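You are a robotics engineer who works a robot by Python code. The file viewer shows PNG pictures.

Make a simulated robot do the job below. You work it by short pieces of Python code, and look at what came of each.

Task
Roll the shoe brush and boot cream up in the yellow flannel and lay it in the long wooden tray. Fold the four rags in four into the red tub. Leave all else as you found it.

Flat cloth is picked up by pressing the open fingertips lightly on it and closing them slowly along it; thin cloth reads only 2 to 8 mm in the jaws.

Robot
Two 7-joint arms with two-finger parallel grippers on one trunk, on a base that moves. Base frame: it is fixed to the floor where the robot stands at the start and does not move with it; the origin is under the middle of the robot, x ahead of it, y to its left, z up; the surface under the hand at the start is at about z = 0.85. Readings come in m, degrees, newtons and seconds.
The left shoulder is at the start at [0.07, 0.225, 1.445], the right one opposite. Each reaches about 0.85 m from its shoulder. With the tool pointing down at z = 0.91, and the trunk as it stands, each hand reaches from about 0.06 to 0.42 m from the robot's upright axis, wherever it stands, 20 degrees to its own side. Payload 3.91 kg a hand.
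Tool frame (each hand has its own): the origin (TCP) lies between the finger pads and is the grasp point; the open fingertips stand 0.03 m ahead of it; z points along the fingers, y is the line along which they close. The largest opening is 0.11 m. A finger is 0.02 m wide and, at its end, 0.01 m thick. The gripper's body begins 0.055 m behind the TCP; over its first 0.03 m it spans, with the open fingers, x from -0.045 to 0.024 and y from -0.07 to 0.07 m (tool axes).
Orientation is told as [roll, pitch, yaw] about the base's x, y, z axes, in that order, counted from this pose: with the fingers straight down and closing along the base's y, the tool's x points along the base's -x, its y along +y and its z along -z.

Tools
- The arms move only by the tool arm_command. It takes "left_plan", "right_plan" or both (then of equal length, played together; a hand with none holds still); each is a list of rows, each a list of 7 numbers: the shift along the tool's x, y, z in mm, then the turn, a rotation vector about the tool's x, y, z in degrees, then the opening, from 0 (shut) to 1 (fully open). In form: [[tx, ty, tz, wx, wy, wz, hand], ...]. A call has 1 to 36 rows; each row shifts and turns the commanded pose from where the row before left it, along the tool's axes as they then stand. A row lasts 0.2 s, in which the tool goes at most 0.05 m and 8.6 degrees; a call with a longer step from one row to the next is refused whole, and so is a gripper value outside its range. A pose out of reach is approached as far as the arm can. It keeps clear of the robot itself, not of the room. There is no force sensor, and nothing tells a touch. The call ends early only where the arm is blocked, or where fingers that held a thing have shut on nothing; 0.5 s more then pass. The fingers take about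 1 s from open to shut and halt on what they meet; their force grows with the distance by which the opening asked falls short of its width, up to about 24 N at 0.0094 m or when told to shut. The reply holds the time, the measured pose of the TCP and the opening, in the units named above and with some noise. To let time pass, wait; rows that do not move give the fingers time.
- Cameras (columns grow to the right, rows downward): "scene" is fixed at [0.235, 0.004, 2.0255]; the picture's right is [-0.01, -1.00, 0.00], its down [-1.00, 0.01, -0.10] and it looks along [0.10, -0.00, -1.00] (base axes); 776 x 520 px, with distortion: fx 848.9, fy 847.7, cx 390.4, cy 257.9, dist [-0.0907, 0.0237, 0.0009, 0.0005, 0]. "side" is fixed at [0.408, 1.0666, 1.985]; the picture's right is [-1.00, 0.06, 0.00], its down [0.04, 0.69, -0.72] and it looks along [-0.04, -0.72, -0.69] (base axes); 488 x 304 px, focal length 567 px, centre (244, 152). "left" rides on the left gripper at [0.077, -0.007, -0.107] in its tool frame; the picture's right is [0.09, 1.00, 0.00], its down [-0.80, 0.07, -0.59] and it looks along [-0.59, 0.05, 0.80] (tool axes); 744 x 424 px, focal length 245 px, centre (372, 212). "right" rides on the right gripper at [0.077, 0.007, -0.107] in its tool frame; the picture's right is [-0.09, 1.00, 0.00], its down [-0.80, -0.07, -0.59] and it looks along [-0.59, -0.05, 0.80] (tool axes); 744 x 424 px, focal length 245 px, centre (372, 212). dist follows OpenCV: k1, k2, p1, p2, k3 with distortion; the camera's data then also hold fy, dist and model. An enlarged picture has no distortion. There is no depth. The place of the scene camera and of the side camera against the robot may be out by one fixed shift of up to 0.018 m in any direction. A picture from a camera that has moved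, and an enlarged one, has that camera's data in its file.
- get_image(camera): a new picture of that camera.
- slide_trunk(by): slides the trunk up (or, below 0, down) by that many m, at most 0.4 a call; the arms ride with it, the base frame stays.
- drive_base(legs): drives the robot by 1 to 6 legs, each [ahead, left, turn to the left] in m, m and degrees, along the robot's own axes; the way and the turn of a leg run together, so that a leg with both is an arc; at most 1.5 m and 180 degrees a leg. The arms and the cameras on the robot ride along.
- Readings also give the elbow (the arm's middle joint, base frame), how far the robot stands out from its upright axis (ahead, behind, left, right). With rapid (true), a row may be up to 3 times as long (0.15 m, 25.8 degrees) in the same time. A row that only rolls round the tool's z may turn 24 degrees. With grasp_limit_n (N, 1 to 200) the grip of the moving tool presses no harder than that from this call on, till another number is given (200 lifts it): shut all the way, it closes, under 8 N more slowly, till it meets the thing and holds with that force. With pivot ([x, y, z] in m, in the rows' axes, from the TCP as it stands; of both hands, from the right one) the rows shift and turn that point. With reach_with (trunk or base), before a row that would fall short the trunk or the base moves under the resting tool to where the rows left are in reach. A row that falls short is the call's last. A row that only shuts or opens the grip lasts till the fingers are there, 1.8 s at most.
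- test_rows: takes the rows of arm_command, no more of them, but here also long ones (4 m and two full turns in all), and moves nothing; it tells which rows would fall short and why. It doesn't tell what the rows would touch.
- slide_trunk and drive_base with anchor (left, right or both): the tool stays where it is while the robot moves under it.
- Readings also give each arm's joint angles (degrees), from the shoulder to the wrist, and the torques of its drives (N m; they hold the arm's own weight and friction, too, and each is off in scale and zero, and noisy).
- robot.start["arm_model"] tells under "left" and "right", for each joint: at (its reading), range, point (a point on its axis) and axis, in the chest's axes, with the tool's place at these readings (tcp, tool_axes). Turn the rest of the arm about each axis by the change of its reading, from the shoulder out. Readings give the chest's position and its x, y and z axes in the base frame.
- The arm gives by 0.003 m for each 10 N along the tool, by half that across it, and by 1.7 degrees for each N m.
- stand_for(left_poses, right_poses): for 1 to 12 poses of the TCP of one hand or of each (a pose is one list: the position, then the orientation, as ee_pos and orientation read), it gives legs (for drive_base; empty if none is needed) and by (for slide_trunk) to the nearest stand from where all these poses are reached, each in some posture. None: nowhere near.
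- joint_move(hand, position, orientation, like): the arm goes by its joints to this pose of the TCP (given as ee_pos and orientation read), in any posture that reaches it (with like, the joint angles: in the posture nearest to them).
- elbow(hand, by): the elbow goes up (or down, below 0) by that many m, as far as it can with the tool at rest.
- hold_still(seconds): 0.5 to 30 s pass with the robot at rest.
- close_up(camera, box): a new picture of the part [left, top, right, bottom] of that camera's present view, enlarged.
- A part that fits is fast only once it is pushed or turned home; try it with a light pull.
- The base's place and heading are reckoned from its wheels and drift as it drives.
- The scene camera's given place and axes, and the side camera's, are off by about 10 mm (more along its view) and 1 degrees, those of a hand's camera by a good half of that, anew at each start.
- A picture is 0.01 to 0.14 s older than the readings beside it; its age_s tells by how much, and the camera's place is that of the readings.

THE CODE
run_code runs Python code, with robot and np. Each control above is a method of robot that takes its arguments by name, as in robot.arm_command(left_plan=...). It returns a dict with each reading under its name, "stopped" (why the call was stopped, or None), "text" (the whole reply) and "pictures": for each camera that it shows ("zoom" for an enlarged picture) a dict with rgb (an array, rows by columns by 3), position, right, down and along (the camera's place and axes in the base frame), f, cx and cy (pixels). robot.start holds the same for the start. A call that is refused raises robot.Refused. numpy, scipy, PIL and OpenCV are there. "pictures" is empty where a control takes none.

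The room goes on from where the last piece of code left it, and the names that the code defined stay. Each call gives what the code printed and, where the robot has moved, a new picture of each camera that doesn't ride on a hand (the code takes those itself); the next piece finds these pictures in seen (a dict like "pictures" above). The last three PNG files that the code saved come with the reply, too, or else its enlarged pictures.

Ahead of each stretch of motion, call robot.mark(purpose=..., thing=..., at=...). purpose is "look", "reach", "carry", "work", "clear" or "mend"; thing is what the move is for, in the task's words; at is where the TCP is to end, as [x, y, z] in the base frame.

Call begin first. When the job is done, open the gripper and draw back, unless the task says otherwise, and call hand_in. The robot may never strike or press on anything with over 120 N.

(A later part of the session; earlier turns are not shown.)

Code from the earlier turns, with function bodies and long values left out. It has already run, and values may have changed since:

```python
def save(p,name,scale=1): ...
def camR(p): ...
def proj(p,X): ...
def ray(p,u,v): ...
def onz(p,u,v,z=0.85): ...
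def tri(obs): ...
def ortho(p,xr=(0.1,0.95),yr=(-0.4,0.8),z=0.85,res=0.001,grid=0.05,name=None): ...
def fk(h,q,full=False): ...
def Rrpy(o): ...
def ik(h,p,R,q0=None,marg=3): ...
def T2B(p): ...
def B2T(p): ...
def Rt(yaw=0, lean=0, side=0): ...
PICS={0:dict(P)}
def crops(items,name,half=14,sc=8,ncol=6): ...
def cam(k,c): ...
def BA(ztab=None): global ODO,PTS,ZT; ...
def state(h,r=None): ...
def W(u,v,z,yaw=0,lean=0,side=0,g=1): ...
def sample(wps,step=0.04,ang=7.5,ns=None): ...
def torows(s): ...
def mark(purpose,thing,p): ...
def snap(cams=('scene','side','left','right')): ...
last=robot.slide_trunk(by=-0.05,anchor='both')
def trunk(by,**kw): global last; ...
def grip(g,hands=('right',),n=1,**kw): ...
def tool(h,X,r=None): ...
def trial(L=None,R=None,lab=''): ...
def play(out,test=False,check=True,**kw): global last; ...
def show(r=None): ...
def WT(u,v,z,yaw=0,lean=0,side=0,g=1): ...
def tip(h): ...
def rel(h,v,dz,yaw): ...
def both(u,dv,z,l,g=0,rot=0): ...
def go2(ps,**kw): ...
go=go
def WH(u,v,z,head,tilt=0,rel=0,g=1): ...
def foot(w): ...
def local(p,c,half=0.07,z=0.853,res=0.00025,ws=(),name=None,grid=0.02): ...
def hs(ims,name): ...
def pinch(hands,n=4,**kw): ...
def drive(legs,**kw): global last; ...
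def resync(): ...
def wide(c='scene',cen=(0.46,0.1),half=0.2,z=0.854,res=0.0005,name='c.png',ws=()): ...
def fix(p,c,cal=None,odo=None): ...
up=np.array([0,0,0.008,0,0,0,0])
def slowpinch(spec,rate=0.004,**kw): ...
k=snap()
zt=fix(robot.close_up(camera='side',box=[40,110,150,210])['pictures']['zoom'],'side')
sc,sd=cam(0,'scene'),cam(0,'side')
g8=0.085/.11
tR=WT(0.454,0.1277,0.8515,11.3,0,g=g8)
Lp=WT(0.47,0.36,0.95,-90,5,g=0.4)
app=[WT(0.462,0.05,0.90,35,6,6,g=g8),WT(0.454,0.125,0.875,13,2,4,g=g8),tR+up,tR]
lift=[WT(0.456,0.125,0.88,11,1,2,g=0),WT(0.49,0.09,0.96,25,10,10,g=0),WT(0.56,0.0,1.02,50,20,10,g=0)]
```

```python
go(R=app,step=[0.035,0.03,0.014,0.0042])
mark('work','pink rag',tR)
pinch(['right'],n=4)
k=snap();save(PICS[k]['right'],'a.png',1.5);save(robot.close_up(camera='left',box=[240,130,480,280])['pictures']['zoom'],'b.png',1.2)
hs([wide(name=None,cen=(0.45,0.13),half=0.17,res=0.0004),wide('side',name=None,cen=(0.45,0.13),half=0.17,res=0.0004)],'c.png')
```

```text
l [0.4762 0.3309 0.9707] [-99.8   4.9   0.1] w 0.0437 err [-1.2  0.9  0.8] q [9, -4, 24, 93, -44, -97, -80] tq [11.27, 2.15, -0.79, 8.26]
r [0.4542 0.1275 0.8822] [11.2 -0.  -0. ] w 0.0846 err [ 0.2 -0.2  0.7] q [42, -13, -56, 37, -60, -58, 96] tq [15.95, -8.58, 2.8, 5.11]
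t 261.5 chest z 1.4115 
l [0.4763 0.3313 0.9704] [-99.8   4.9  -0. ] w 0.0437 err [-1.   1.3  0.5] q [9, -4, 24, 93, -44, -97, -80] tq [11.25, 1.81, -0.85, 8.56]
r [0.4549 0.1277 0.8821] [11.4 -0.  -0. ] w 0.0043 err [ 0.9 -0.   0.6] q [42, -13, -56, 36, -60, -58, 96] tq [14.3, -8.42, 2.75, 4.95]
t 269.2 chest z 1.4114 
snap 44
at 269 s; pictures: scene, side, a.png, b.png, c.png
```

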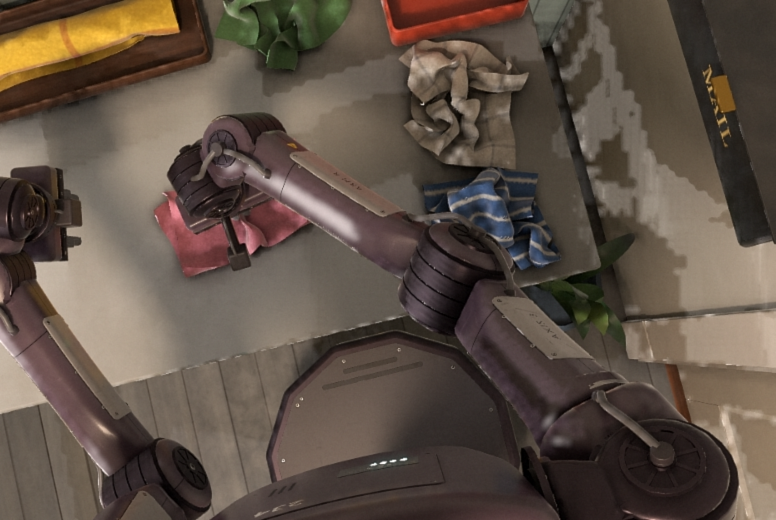

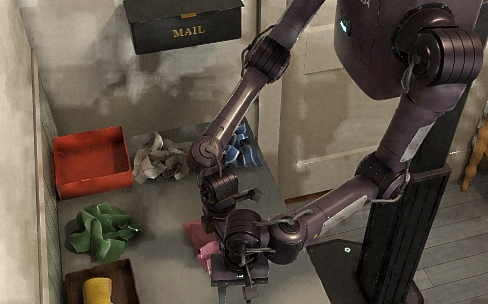

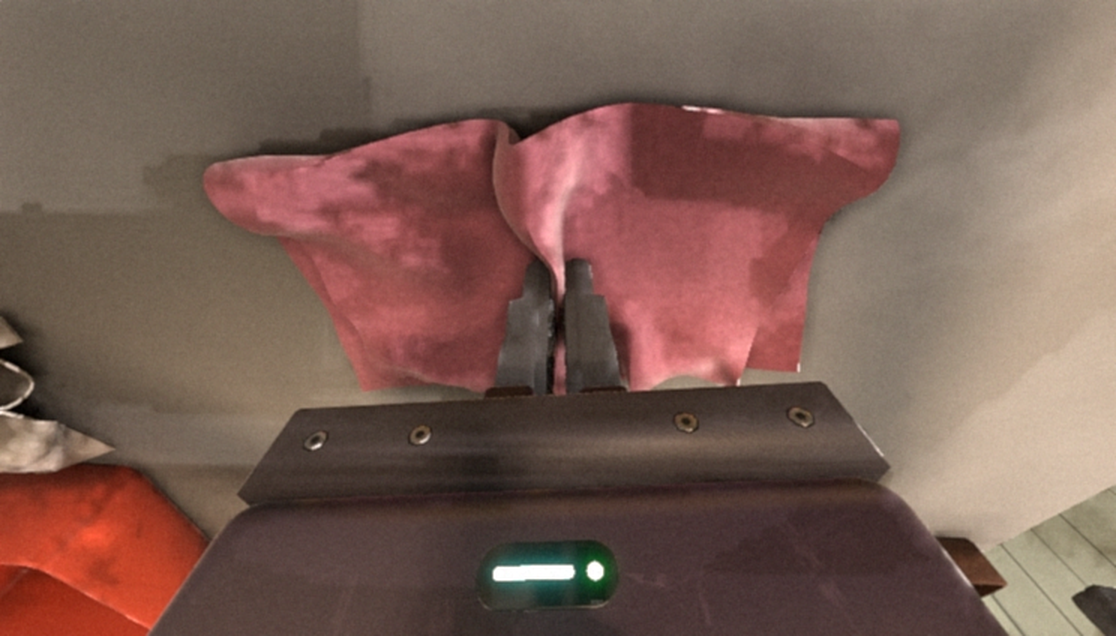

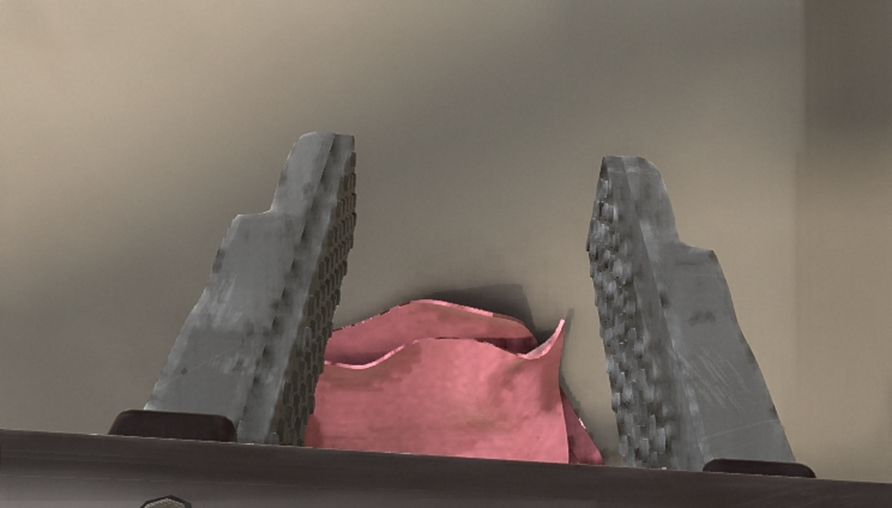

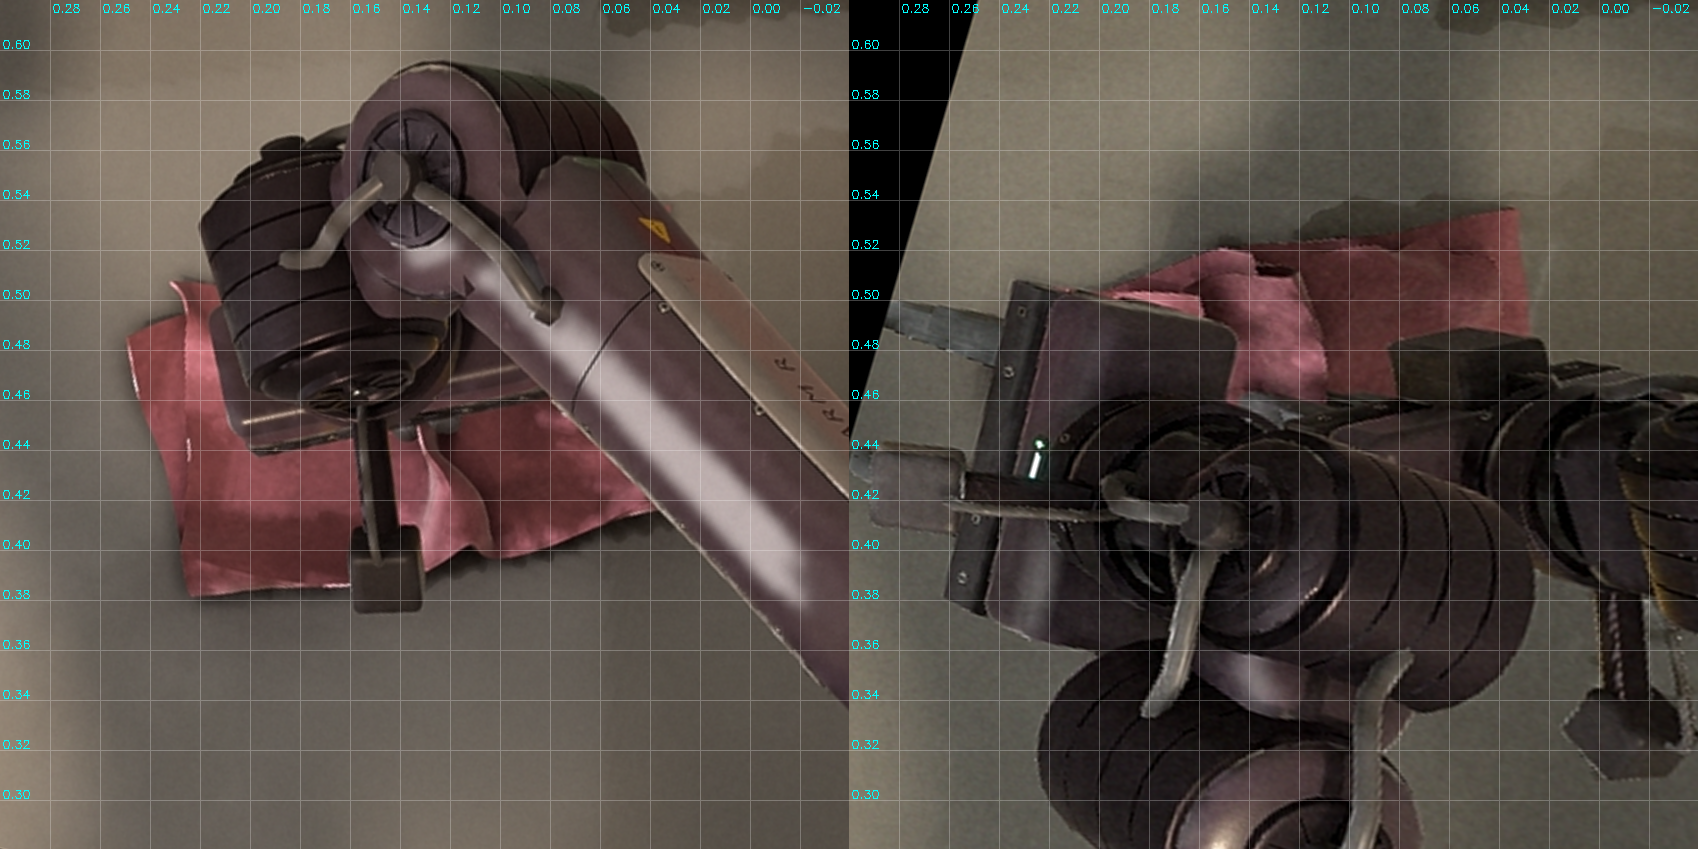

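```python
mark('carry','pink rag',WT(0.70,-0.23,0.92,90,35))
go(R=[WT(0.456,0.125,0.88,11,1,2,g=0),WT(0.475,0.105,0.96,20,8,8,g=0),WT(0.54,0.02,1.02,55,20,4,g=0)],step=[0.014,0.02,0.025])
k=snap();save(PICS[k]['right'],'a.png',1.5);save(robot.close_up(camera='side',box=[130,130,270,250])['pictures']['zoom'],'b.png',2)
save(robot.close_up(camera='left',box=[240,150,560,330])['pictures']['zoom'],'c.png',1.2)
```

```text
l [0.4764 0.3311 0.9704] [-99.8   4.9  -0. ] w 0.0437 err [-1.   1.1  0.5] q [9, -4, 24, 93, -44, -97, -80] tq [11.19, 1.98, -0.97, 8.56]
r [0.5293 0.018  1.0476] [55.1 19.9  3.8] w 0.0039 err [-0.4 -0.1 -0.5] q [61, 17, -71, 83, -78, -44, 88] tq [19.44, -2.06, 7.41, 3.5]
t 272.8 chest z 1.4122 
snap 45
at 274 s; pictures: scene, side, a.png, b.png, c.png
```

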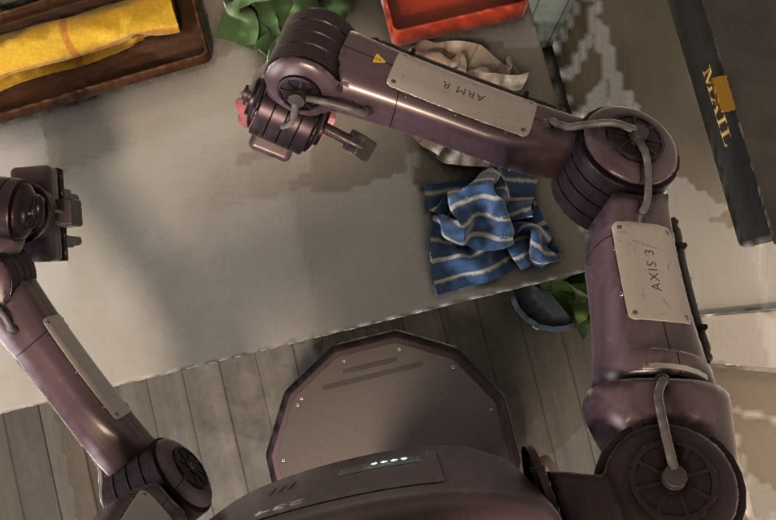

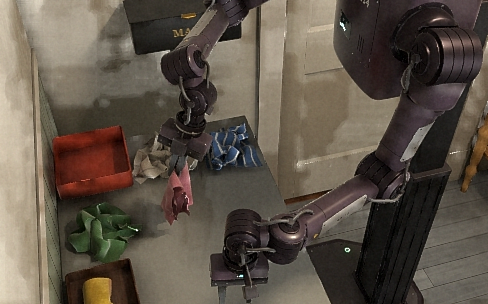

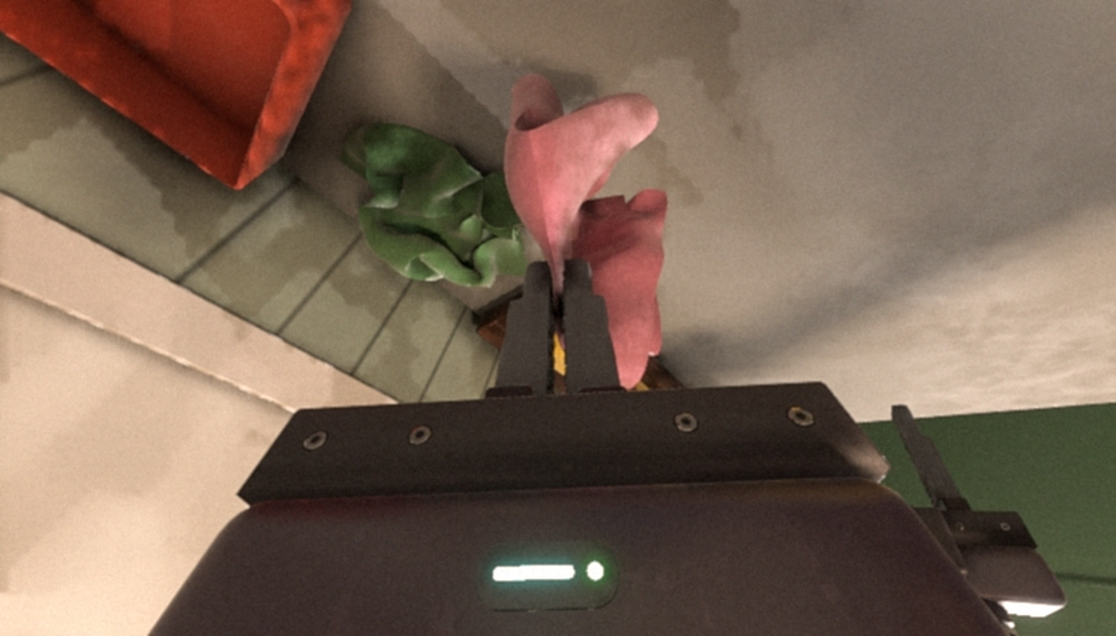

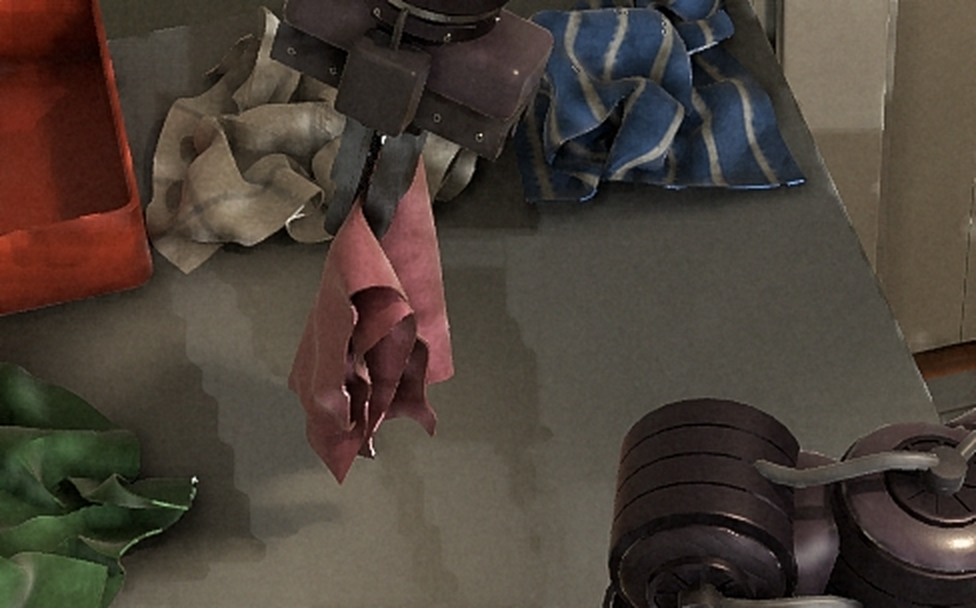

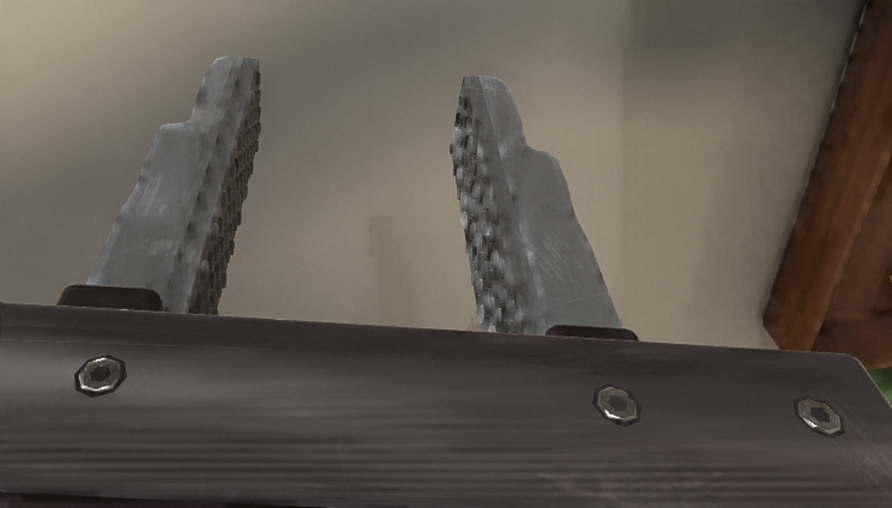

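```python
print(B2T(last['right_elbow']))
mark('carry','pink rag',WT(0.731,-0.258,0.878,0,16,22))
go(R=[WT(0.63,-0.02,1.03,25,22,2,g=0),WT(0.705,-0.06,1.035,5,24,0,g=0)],L=[WT(0.51,0.33,0.945,-96,16,g=0.4),WT(0.54,0.33,0.95,-92,27,g=0.4)],step=0.025)
print(B2T(last['right_elbow']))
trunk(-0.18,anchor='both');print([l for l in last['text'].split('\n') if 'row' in l],B2T(last['right_elbow']))
k=snap();save(PICS[k]['right'],'a.png',1.5);save(robot.close_up(camera='side',box=[40,90,200,250])['pictures']['zoom'],'b.png',2)
```

```text
[ 0.32261164 -0.26813752  1.276     ]
l [0.5265 0.331  0.9772] [-92.2  26.9  -0.1] w 0.0437 err [0.1 1.  0.5] q [1, 6, 15, 97, -34, -69, -70] tq [10.43, 3.28, 1.63, 8.79]
r [ 0.6927 -0.0604  1.0618] [ 5.2 24.  -0.1] w 0.0039 err [-0.1 -0.4 -0.6] q [66, 11, -60, 46, -62, -42, 97] tq [24.69, -0.5, 5.64, 4.42]
t 276.9 chest z 1.4122 
[ 0.34011733 -0.23622277  1.302     ]
l [0.5264 0.3314 0.9767] [-92.1  27.   -0.1] w 0.0437 err [ 0.   1.4 -0. ] q [11, -8, 27, 108, -44, -90, -77] tq [11.62, 0.82, -2.08, 8.53]
r [ 0.6926 -0.0605  1.0627] [ 5.1 24.  -0.1] w 0.0039 err [-0.2 -0.5  0.3] q [75, 10, -55, 49, -79, -44, 107] tq [24.81, -0.83, 5.58, 3.8]
t 279.3 chest z 1.3073 
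['left hand out of reach, approached as far as the arm can: row 1'] [ 0.35465562 -0.23542385  1.243     ]
snap 46
at 279 s; pictures: scene, side, a.png, b.png
```

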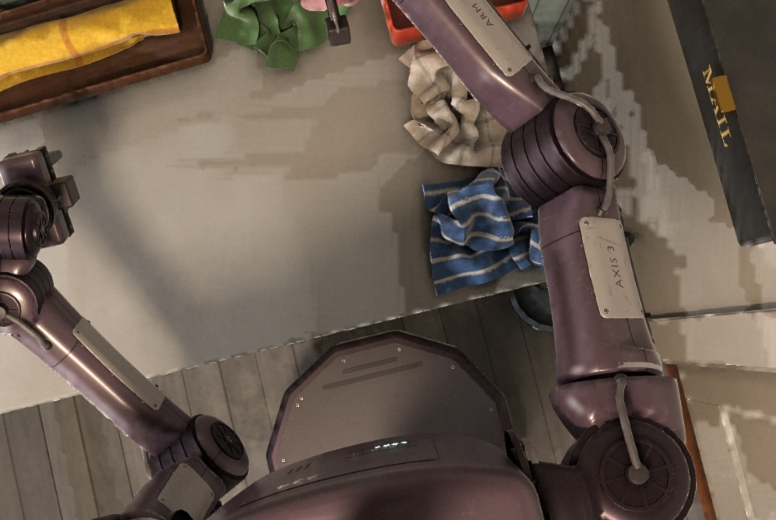

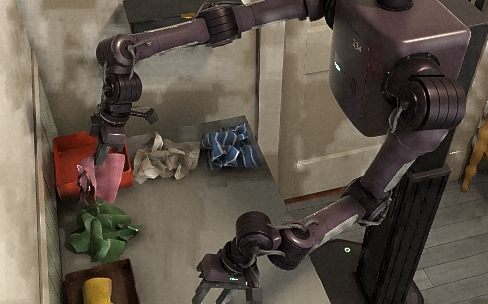

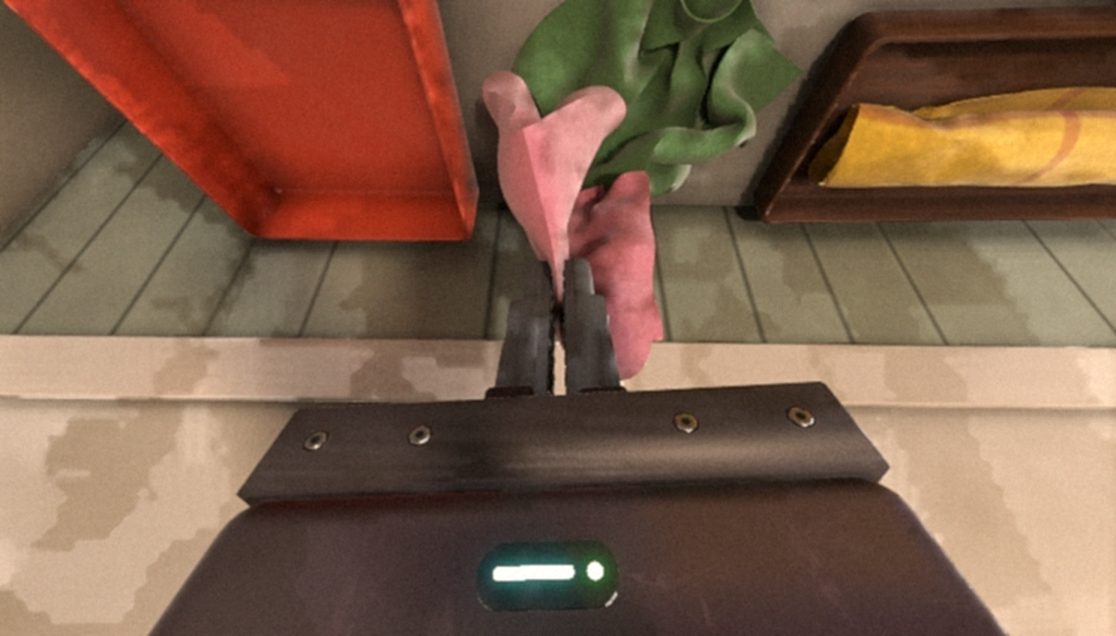

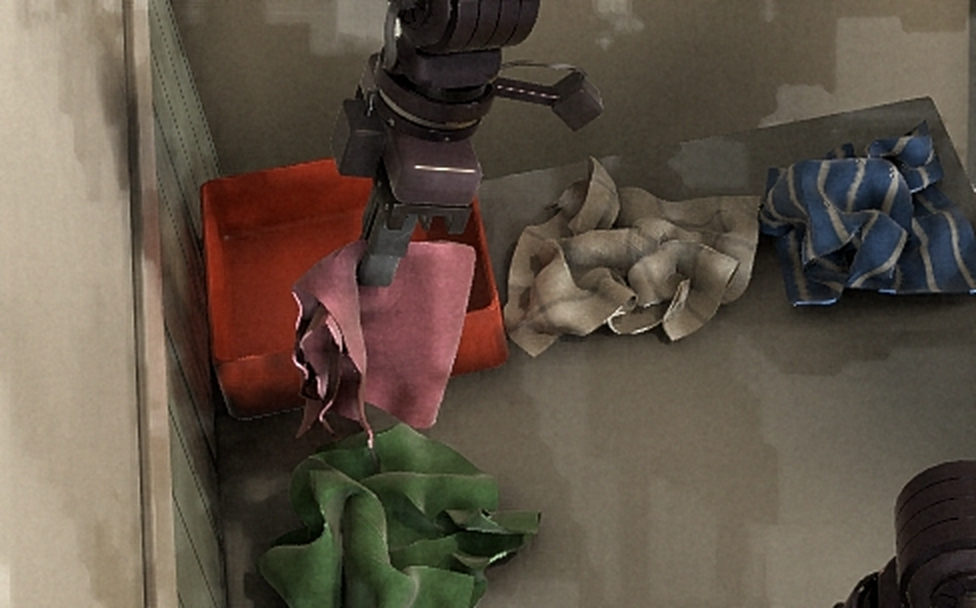

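```python
go(R=[WT(0.722,-0.105,1.015,2,25,2,g=0),WT(0.727,-0.14,0.975,0,25,6,g=0),WT(0.727,-0.178,0.93,0,25,10,g=0),WT(0.727,-0.215,0.90,0,25,15,g=0)],step=0.016)
print(B2T(last['right_elbow']))
def tubview(name='b.png'):
    z=fix(robot.close_up(camera='side',box=[45,112,145,205])['pictures']['zoom'],'side');save(z,name,2.2);return z
k=snap();save(PICS[k]['right'],'a.png',1.5);tubview()
```

```text
l [0.5264 0.3304 0.9771] [-92.2  26.9  -0. ] w 0.0437 err [-0.   0.4  0.4] q [11, -8, 27, 108, -44, -90, -77] tq [11.54, 1.12, -1.72, 8.31]
r [ 0.7141 -0.2215  0.9272] [ 0.3 24.9 15. ] w 0.0039 err [-0.3  0.5  0.9] q [62, 26, -50, 39, -57, -19, 82] tq [23.88, 3.93, 5.34, 4.71]
t 283.6 chest z 1.3073 
[ 0.31295247 -0.31516623  1.187     ]
snap 47
at 284 s; pictures: scene, side, a.png, b.png
```

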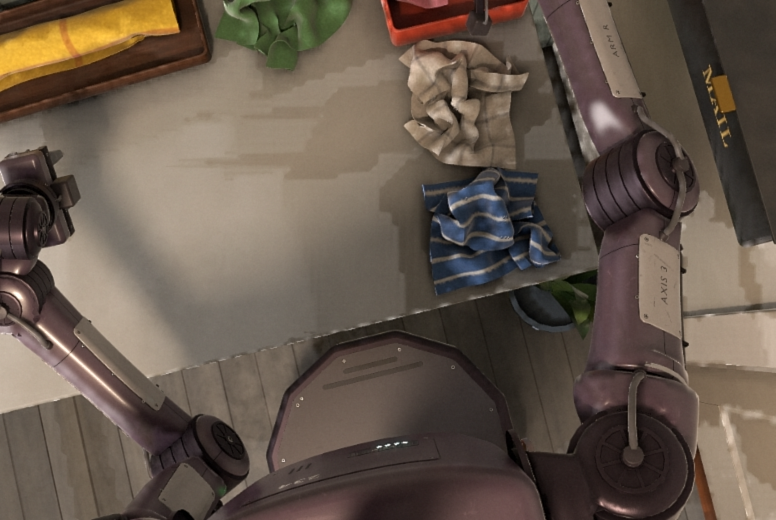

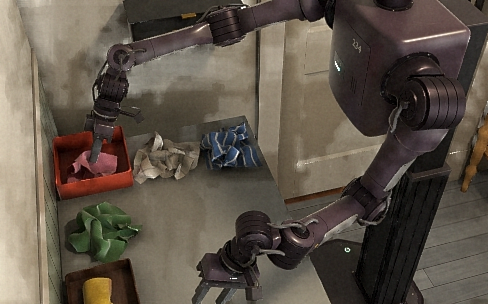

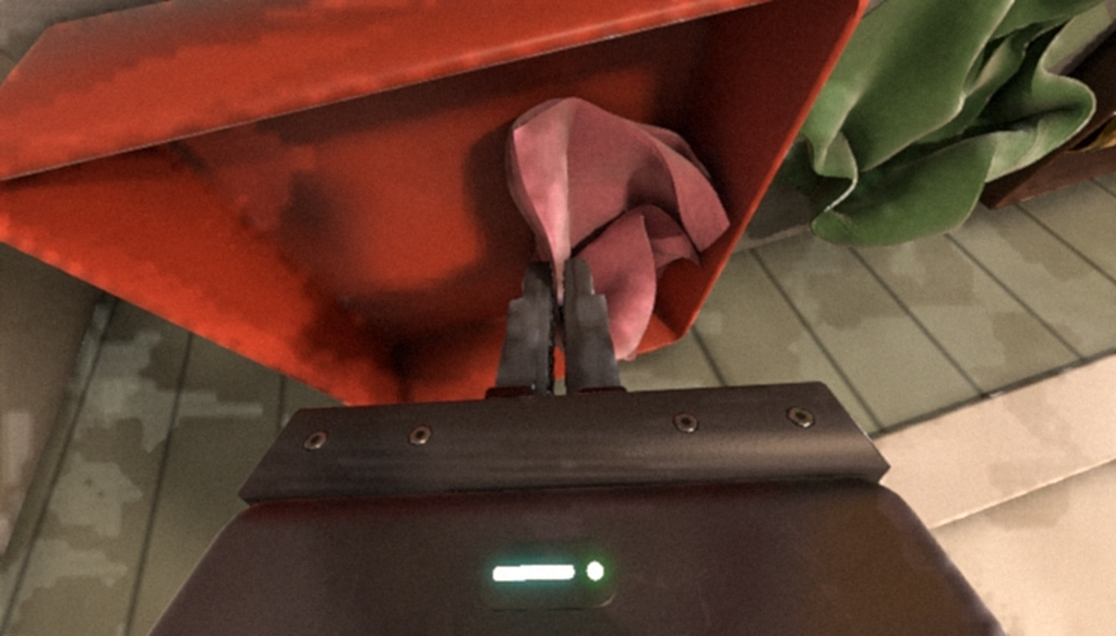

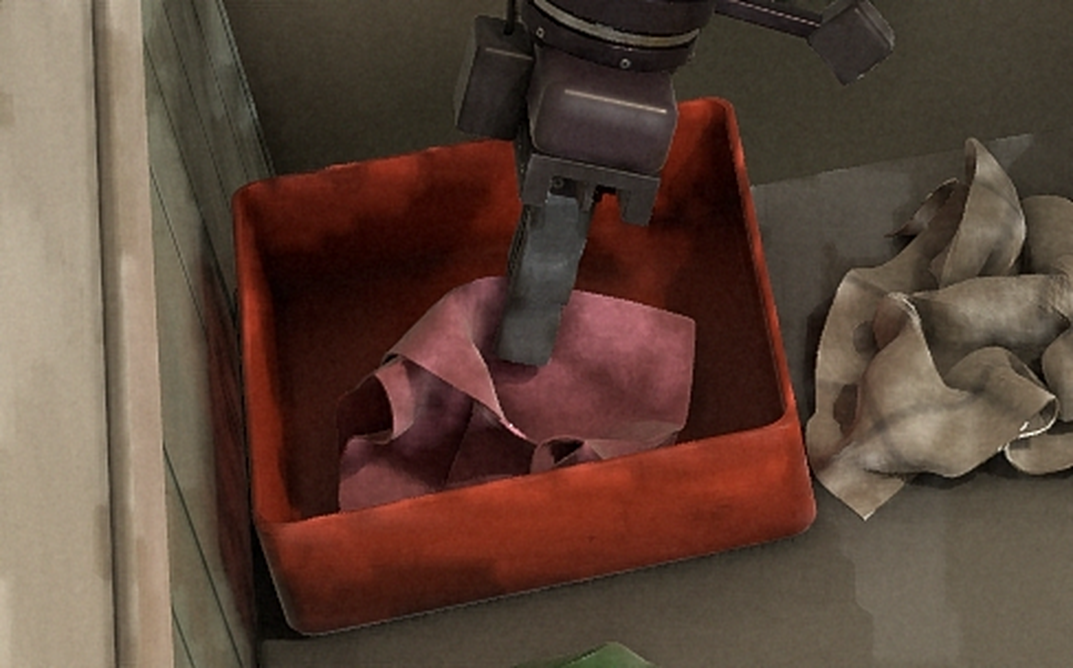

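```python
go(R=[WT(0.727,-0.25,0.884,0,25,19,g=0),WT(0.727,-0.272,0.876,0,25,21,g=0)],step=0.012)
print(B2T(last['right_elbow']))
k=snap();save(PICS[k]['right'],'a.png',1.5);tubview()
```

```text
l [0.5263 0.3306 0.977 ] [-92.1  26.9   0. ] w 0.0437 err [-0.1  0.6  0.3] q [11, -9, 27, 108, -44, -90, -77] tq [12.04, 0.7, -1.71, 8.41]
r [ 0.7159 -0.2824  0.901 ] [ 0.  25.  20.9] w 0.0039 err [ 1.6 -0.7 -0.4] q [71, 20, -73, 9, -54, 13, 80] tq [25.36, 2.65, 2.84, 1.72]
t 285.8 chest z 1.3058 
[ 0.33839194 -0.27992658  1.217     ]
snap 48
at 286 s; pictures: scene, side, a.png, b.png
```

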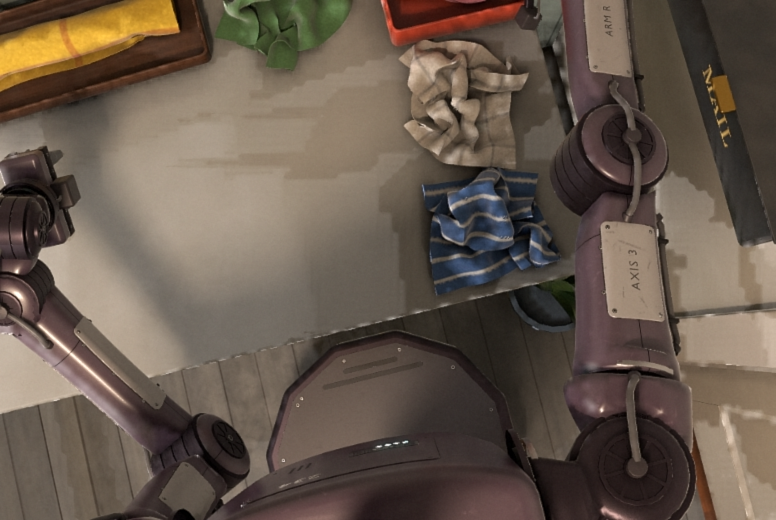

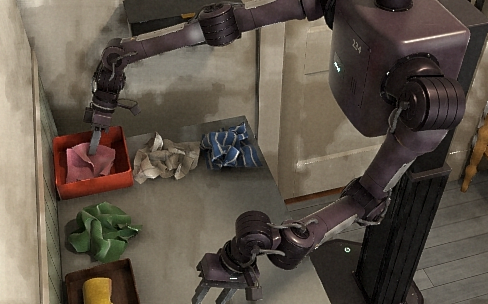

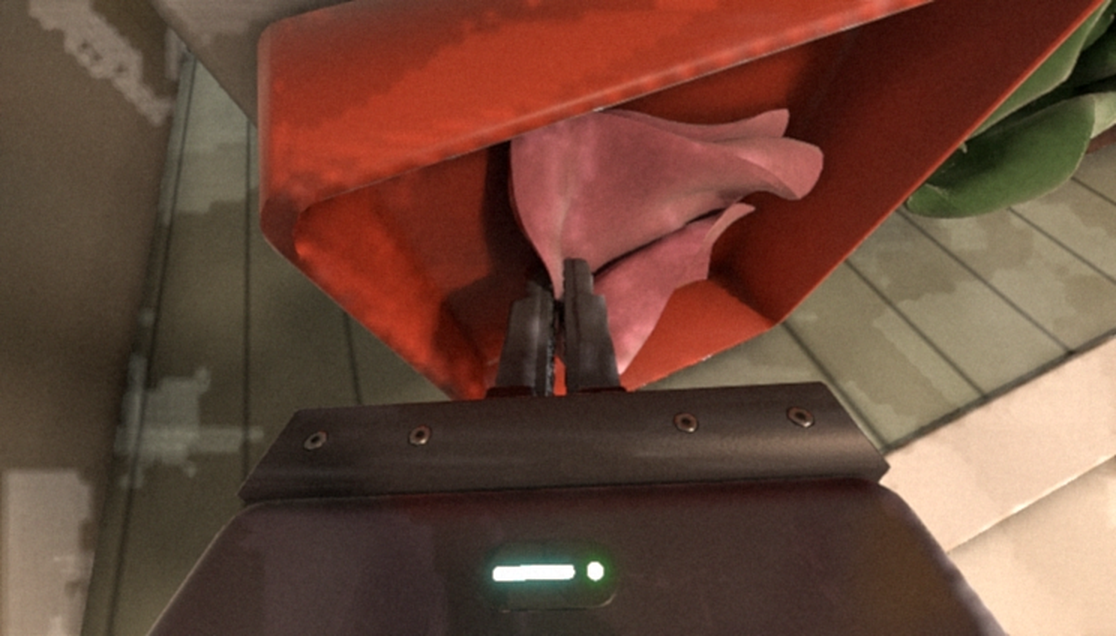

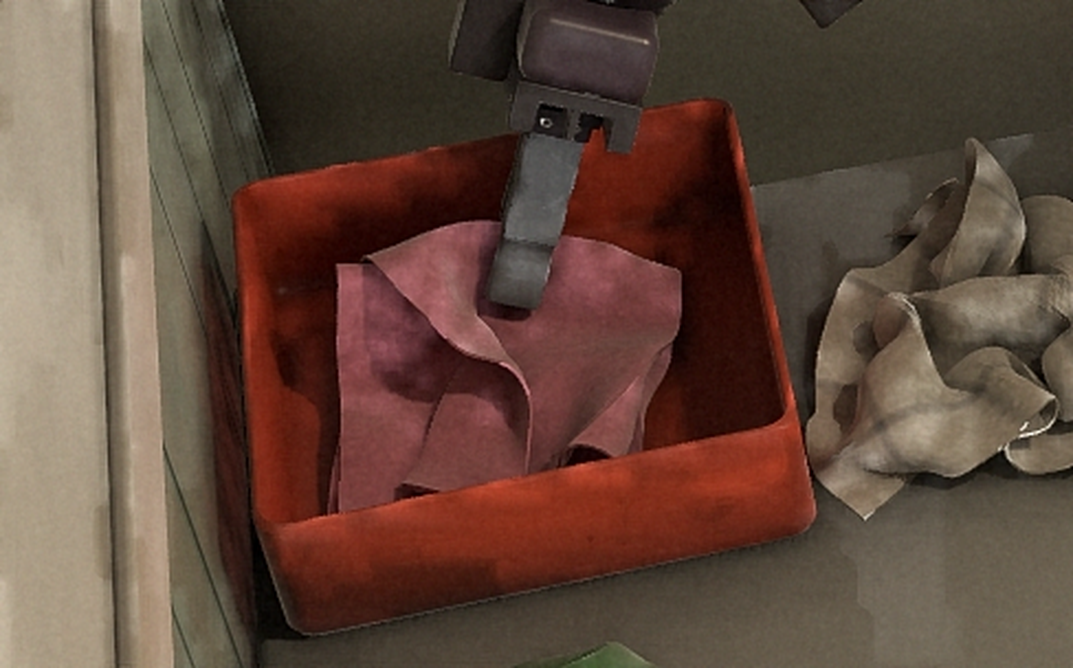

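```python
mark('clear','pink rag',WT(0.70,-0.27,0.94,0,25,15))
g1=0.022/.11
go(R=[WT(0.725,-0.273,0.879,0,25,21,g=g1),WT(0.718,-0.286,0.893,0,25,20,g=g1),WT(0.705,-0.29,0.92,0,25,15,g=g1),WT(0.695,-0.25,0.955,0,25,6,g=g1)],ns=[3,2,2,0],step=0.02)
print(B2T(last['right_elbow']))
k=snap();save(PICS[k]['right'],'a.png',1.5);z=tubview()
hs([local(z,(0.73,-0.23),0.11,z=0.862,res=0.0003),local(cam(k,'right'),(0.73,-0.23),0.11,z=0.862,res=0.0003)],'c.png')
```

```text
l [0.5265 0.33   0.9772] [-92.2  26.9  -0. ] w 0.0437 err [ 0.1 -0.   0.5] q [11, -9, 27, 108, -44, -90, -77] tq [11.35, 0.73, -1.73, 8.55]
r [ 0.6815 -0.2526  0.9828] [-0.3 25.1  5.7] w 0.0218 err [-0.8  0.3  0.8] q [62, 37, -53, 60, -66, -28, 94] tq [23.0, 5.02, 7.04, 3.58]
t 288.6 chest z 1.3059 
[ 0.29048375 -0.36441212  1.1999    ]
snap 49
at 289 s; pictures: scene, side, a.png, b.png, c.png
```

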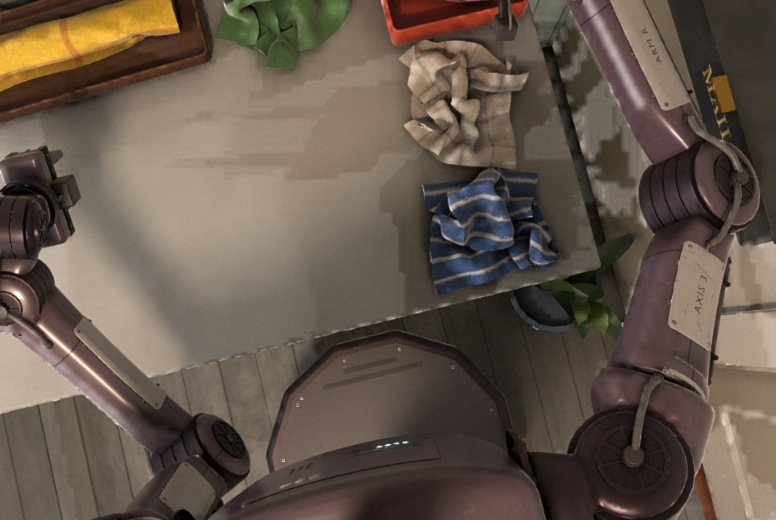

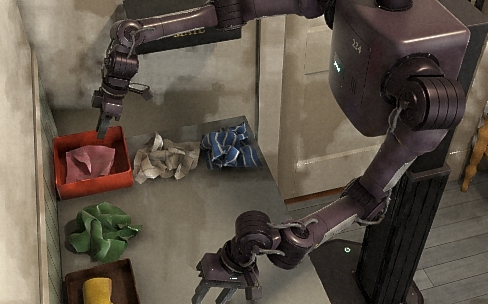

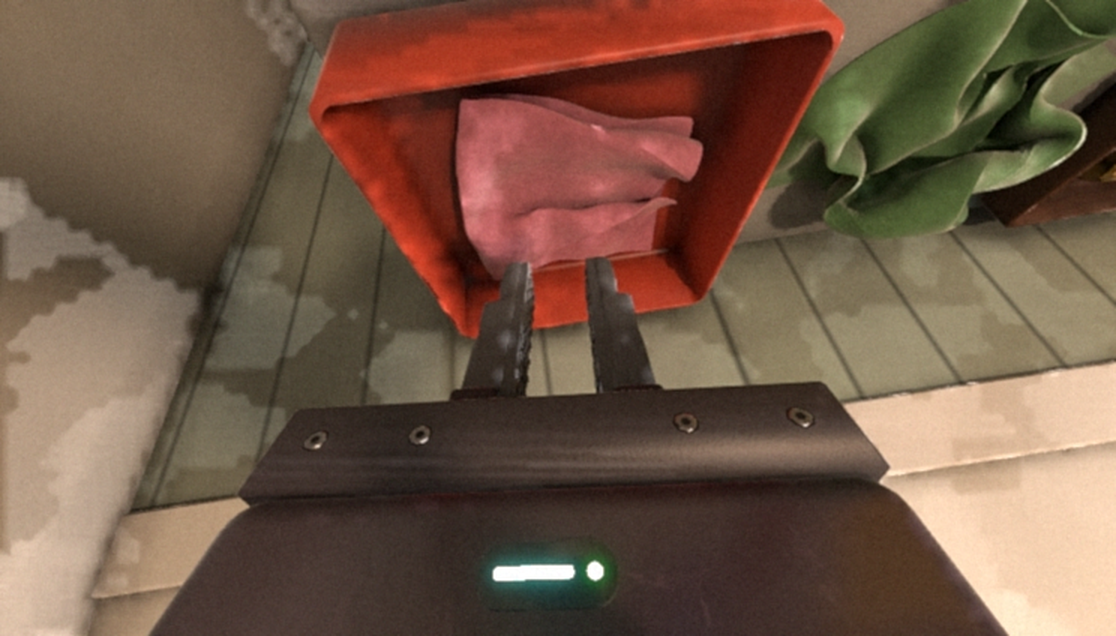

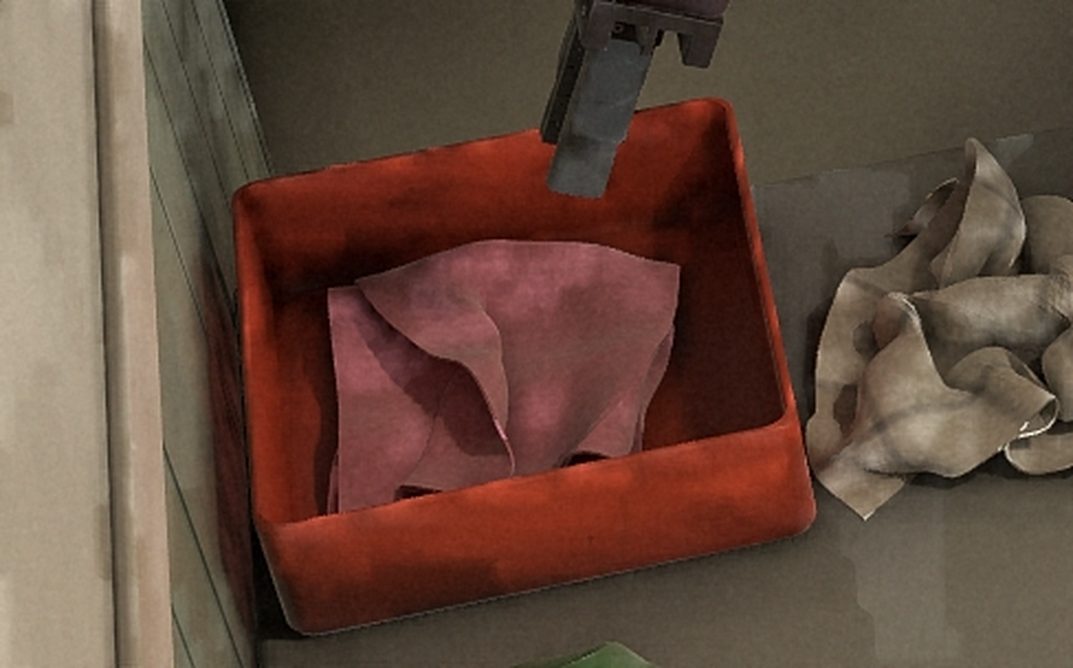

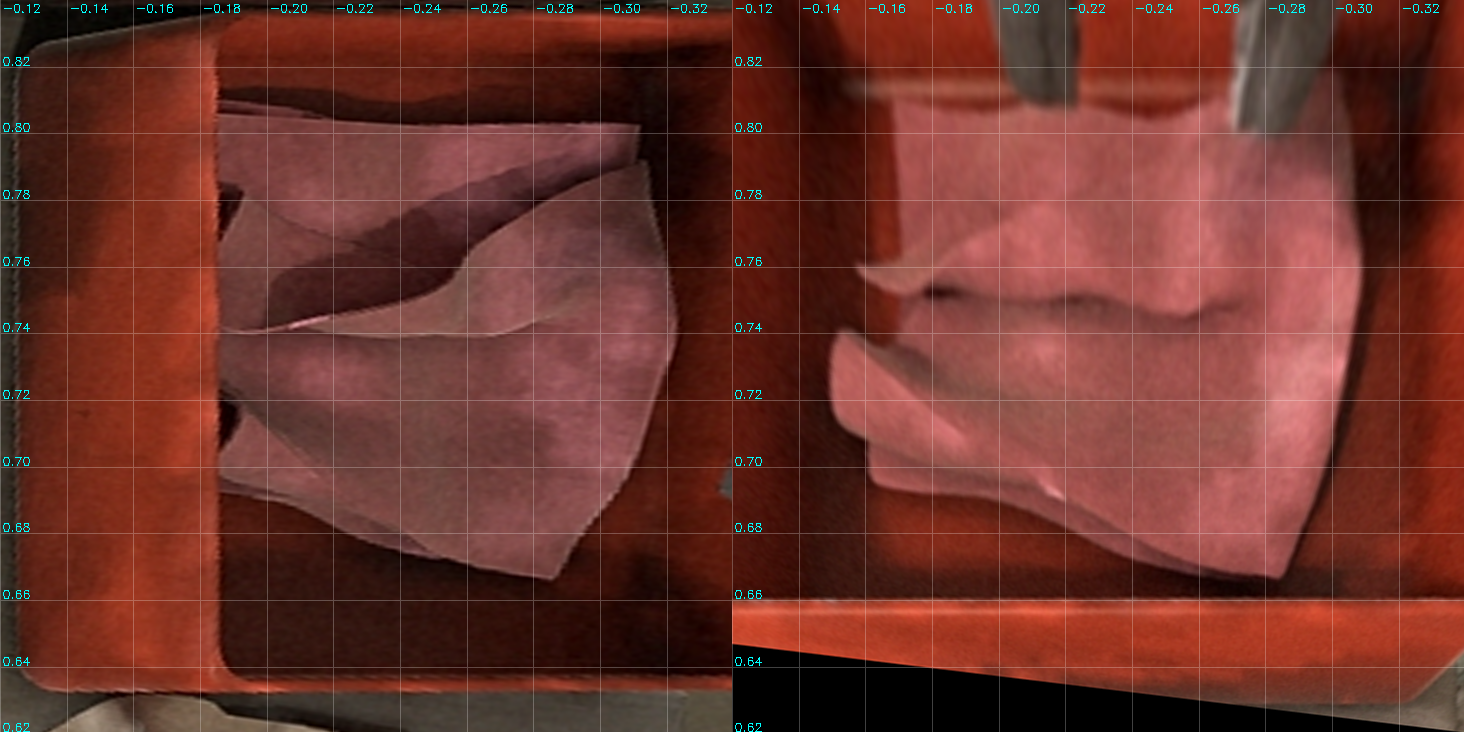

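```python
mark('mend','pink rag',WT(0.787,-0.19,0.874,90,38))
pre=[WT(0.715,-0.205,0.935,45,25,2,g=0),WT(0.728,-0.192,0.895,88,24,0,g=0),WT(0.733,-0.19,0.873,90,24,0,g=0)]
sw=[WT(0.76,-0.19,0.871,90,31,0,g=0),WT(0.787,-0.19,0.874,90,39,0,g=0)]
out=[WT(0.785,-0.19,0.90,90,38,0,g=0),WT(0.745,-0.17,0.955,90,30,0,g=0)]
if go(R=pre+sw+out,step=[0.02,0.02,0.011,0.009,0.009,0.014,0.025],test=True):
    go(R=pre,step=[0.02,0.02,0.011]);print(B2T(last['right_elbow']))
k=snap();save(PICS[k]['right'],'a.png',1.5);z=tubview()
```

```text
28 rows: every row is in reach
l [0.5263 0.3306 0.9771] [-92.2  27.   -0. ] w 0.0437 err [-0.1  0.6  0.4] q [11, -9, 27, 108, -44, -90, -77] tq [11.72, 0.89, -1.74, 8.29]
r [ 0.7199 -0.1913  0.9006] [89.8 23.9  0. ] w 0.0 err [-0.9 -1.3  0.2] q [72, 18, -84, 34, -52, -15, 9] tq [25.09, 0.76, 5.11, 1.16]
t 293.1 chest z 1.306 
[ 0.34158258 -0.27039664  1.217     ]
snap 50
at 293 s; pictures: scene, side, a.png, b.png
```

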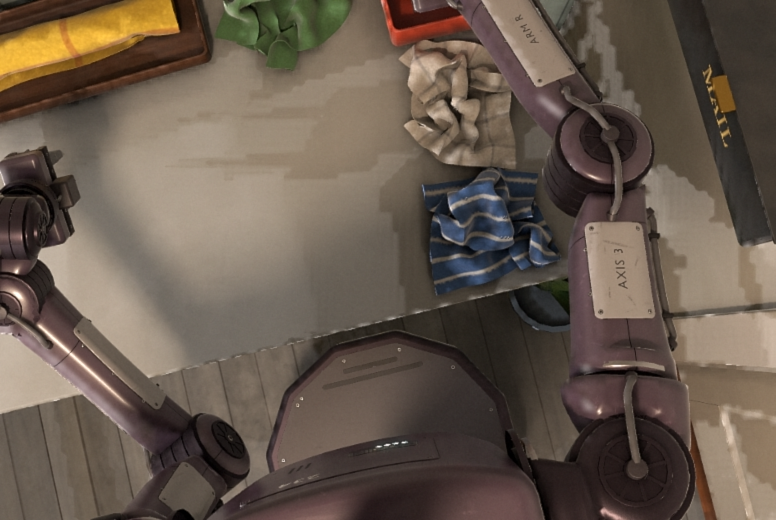

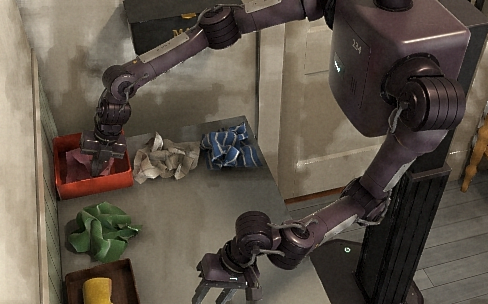

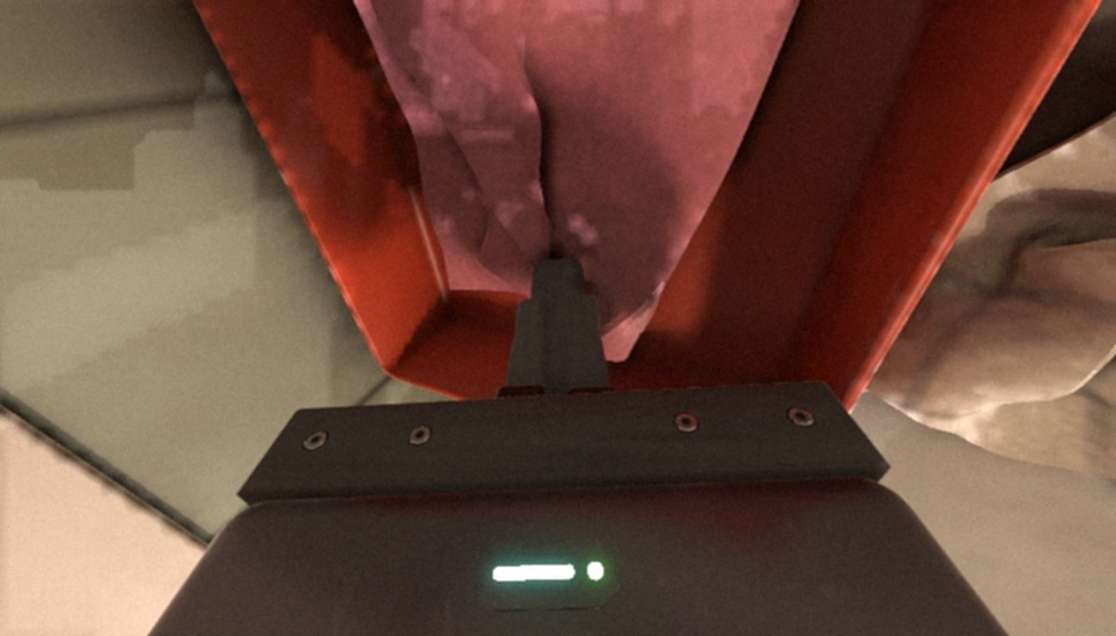

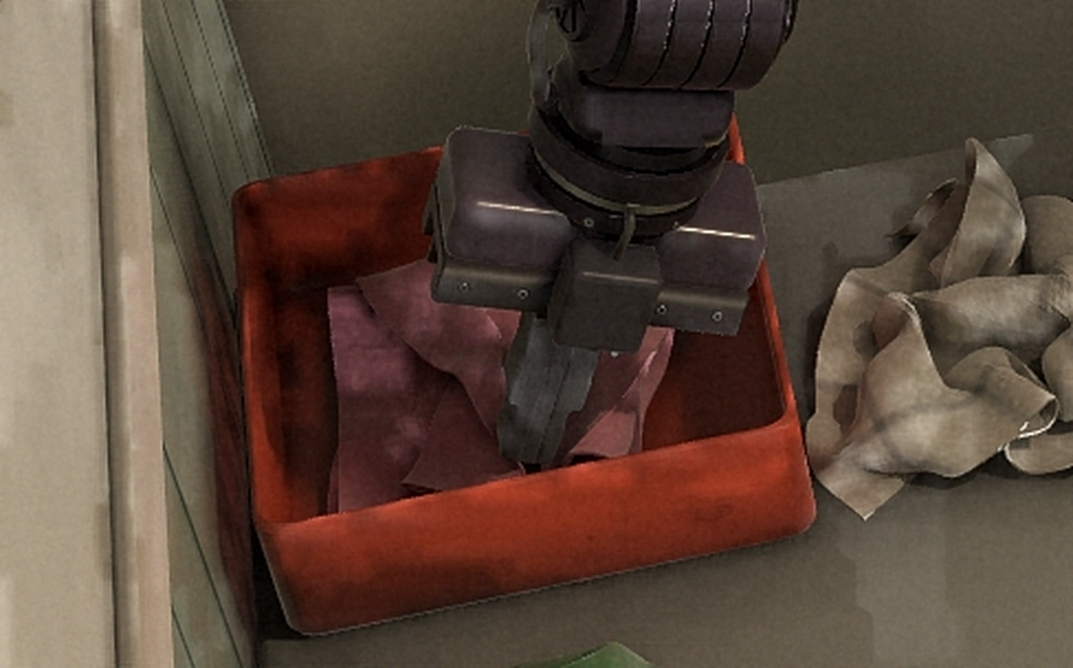

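```python
mark('work','pink rag',[0.787,-0.19,0.874])
go(R=sw,step=0.009)
mark('clear','pink rag',[0.745,-0.17,0.955])
go(R=out,step=[0.014,0.025])
show()
tubview()
```

```text
l [0.5264 0.3306 0.9771] [-92.2  27.   -0. ] w 0.0437 err [0.  0.6 0.4] q [11, -9, 27, 108, -44, -90, -77] tq [11.48, 0.98, -1.7, 8.3]
r [ 0.7673 -0.1904  0.8979] [89.9 39.1 -0.1] w 0.0 err [-0.8 -0.4  0.6] q [68, 18, -86, 34, -31, -16, 5] tq [25.2, 1.95, 5.0, 1.34]
t 294.7 chest z 1.306 
l [0.5268 0.3305 0.9768] [-92.2  26.9  -0. ] w 0.0437 err [0.4 0.5 0.1] q [11, -9, 27, 108, -44, -90, -77] tq [11.74, 1.39, -1.69, 8.5]
r [ 0.729  -0.1707  0.982 ] [90.  30.2 -0.1] w 0.0 err [-1.  -0.7  1. ] q [78, 25, -84, 52, -55, -21, 18] tq [24.61, 0.46, 6.83, 1.06]
t 296.2 chest z 1.3054 
l [0.5268 0.3305 0.9768] [-92.2  26.9  -0. ] w 0.0437 err [0.4 0.5 0.1] q [11, -9, 27, 108, -44, -90, -77] tq [11.74, 1.39, -1.69, 8.5]
r [ 0.729  -0.1707  0.982 ] [90.  30.2 -0.1] w 0.0 err [-1.  -0.7  1. ] q [78, 25, -84, 52, -55, -21, 18] tq [24.61, 0.46, 6.83, 1.06]
t 296.2 chest z 1.3054
at 296 s; pictures: scene, side, b.png
```

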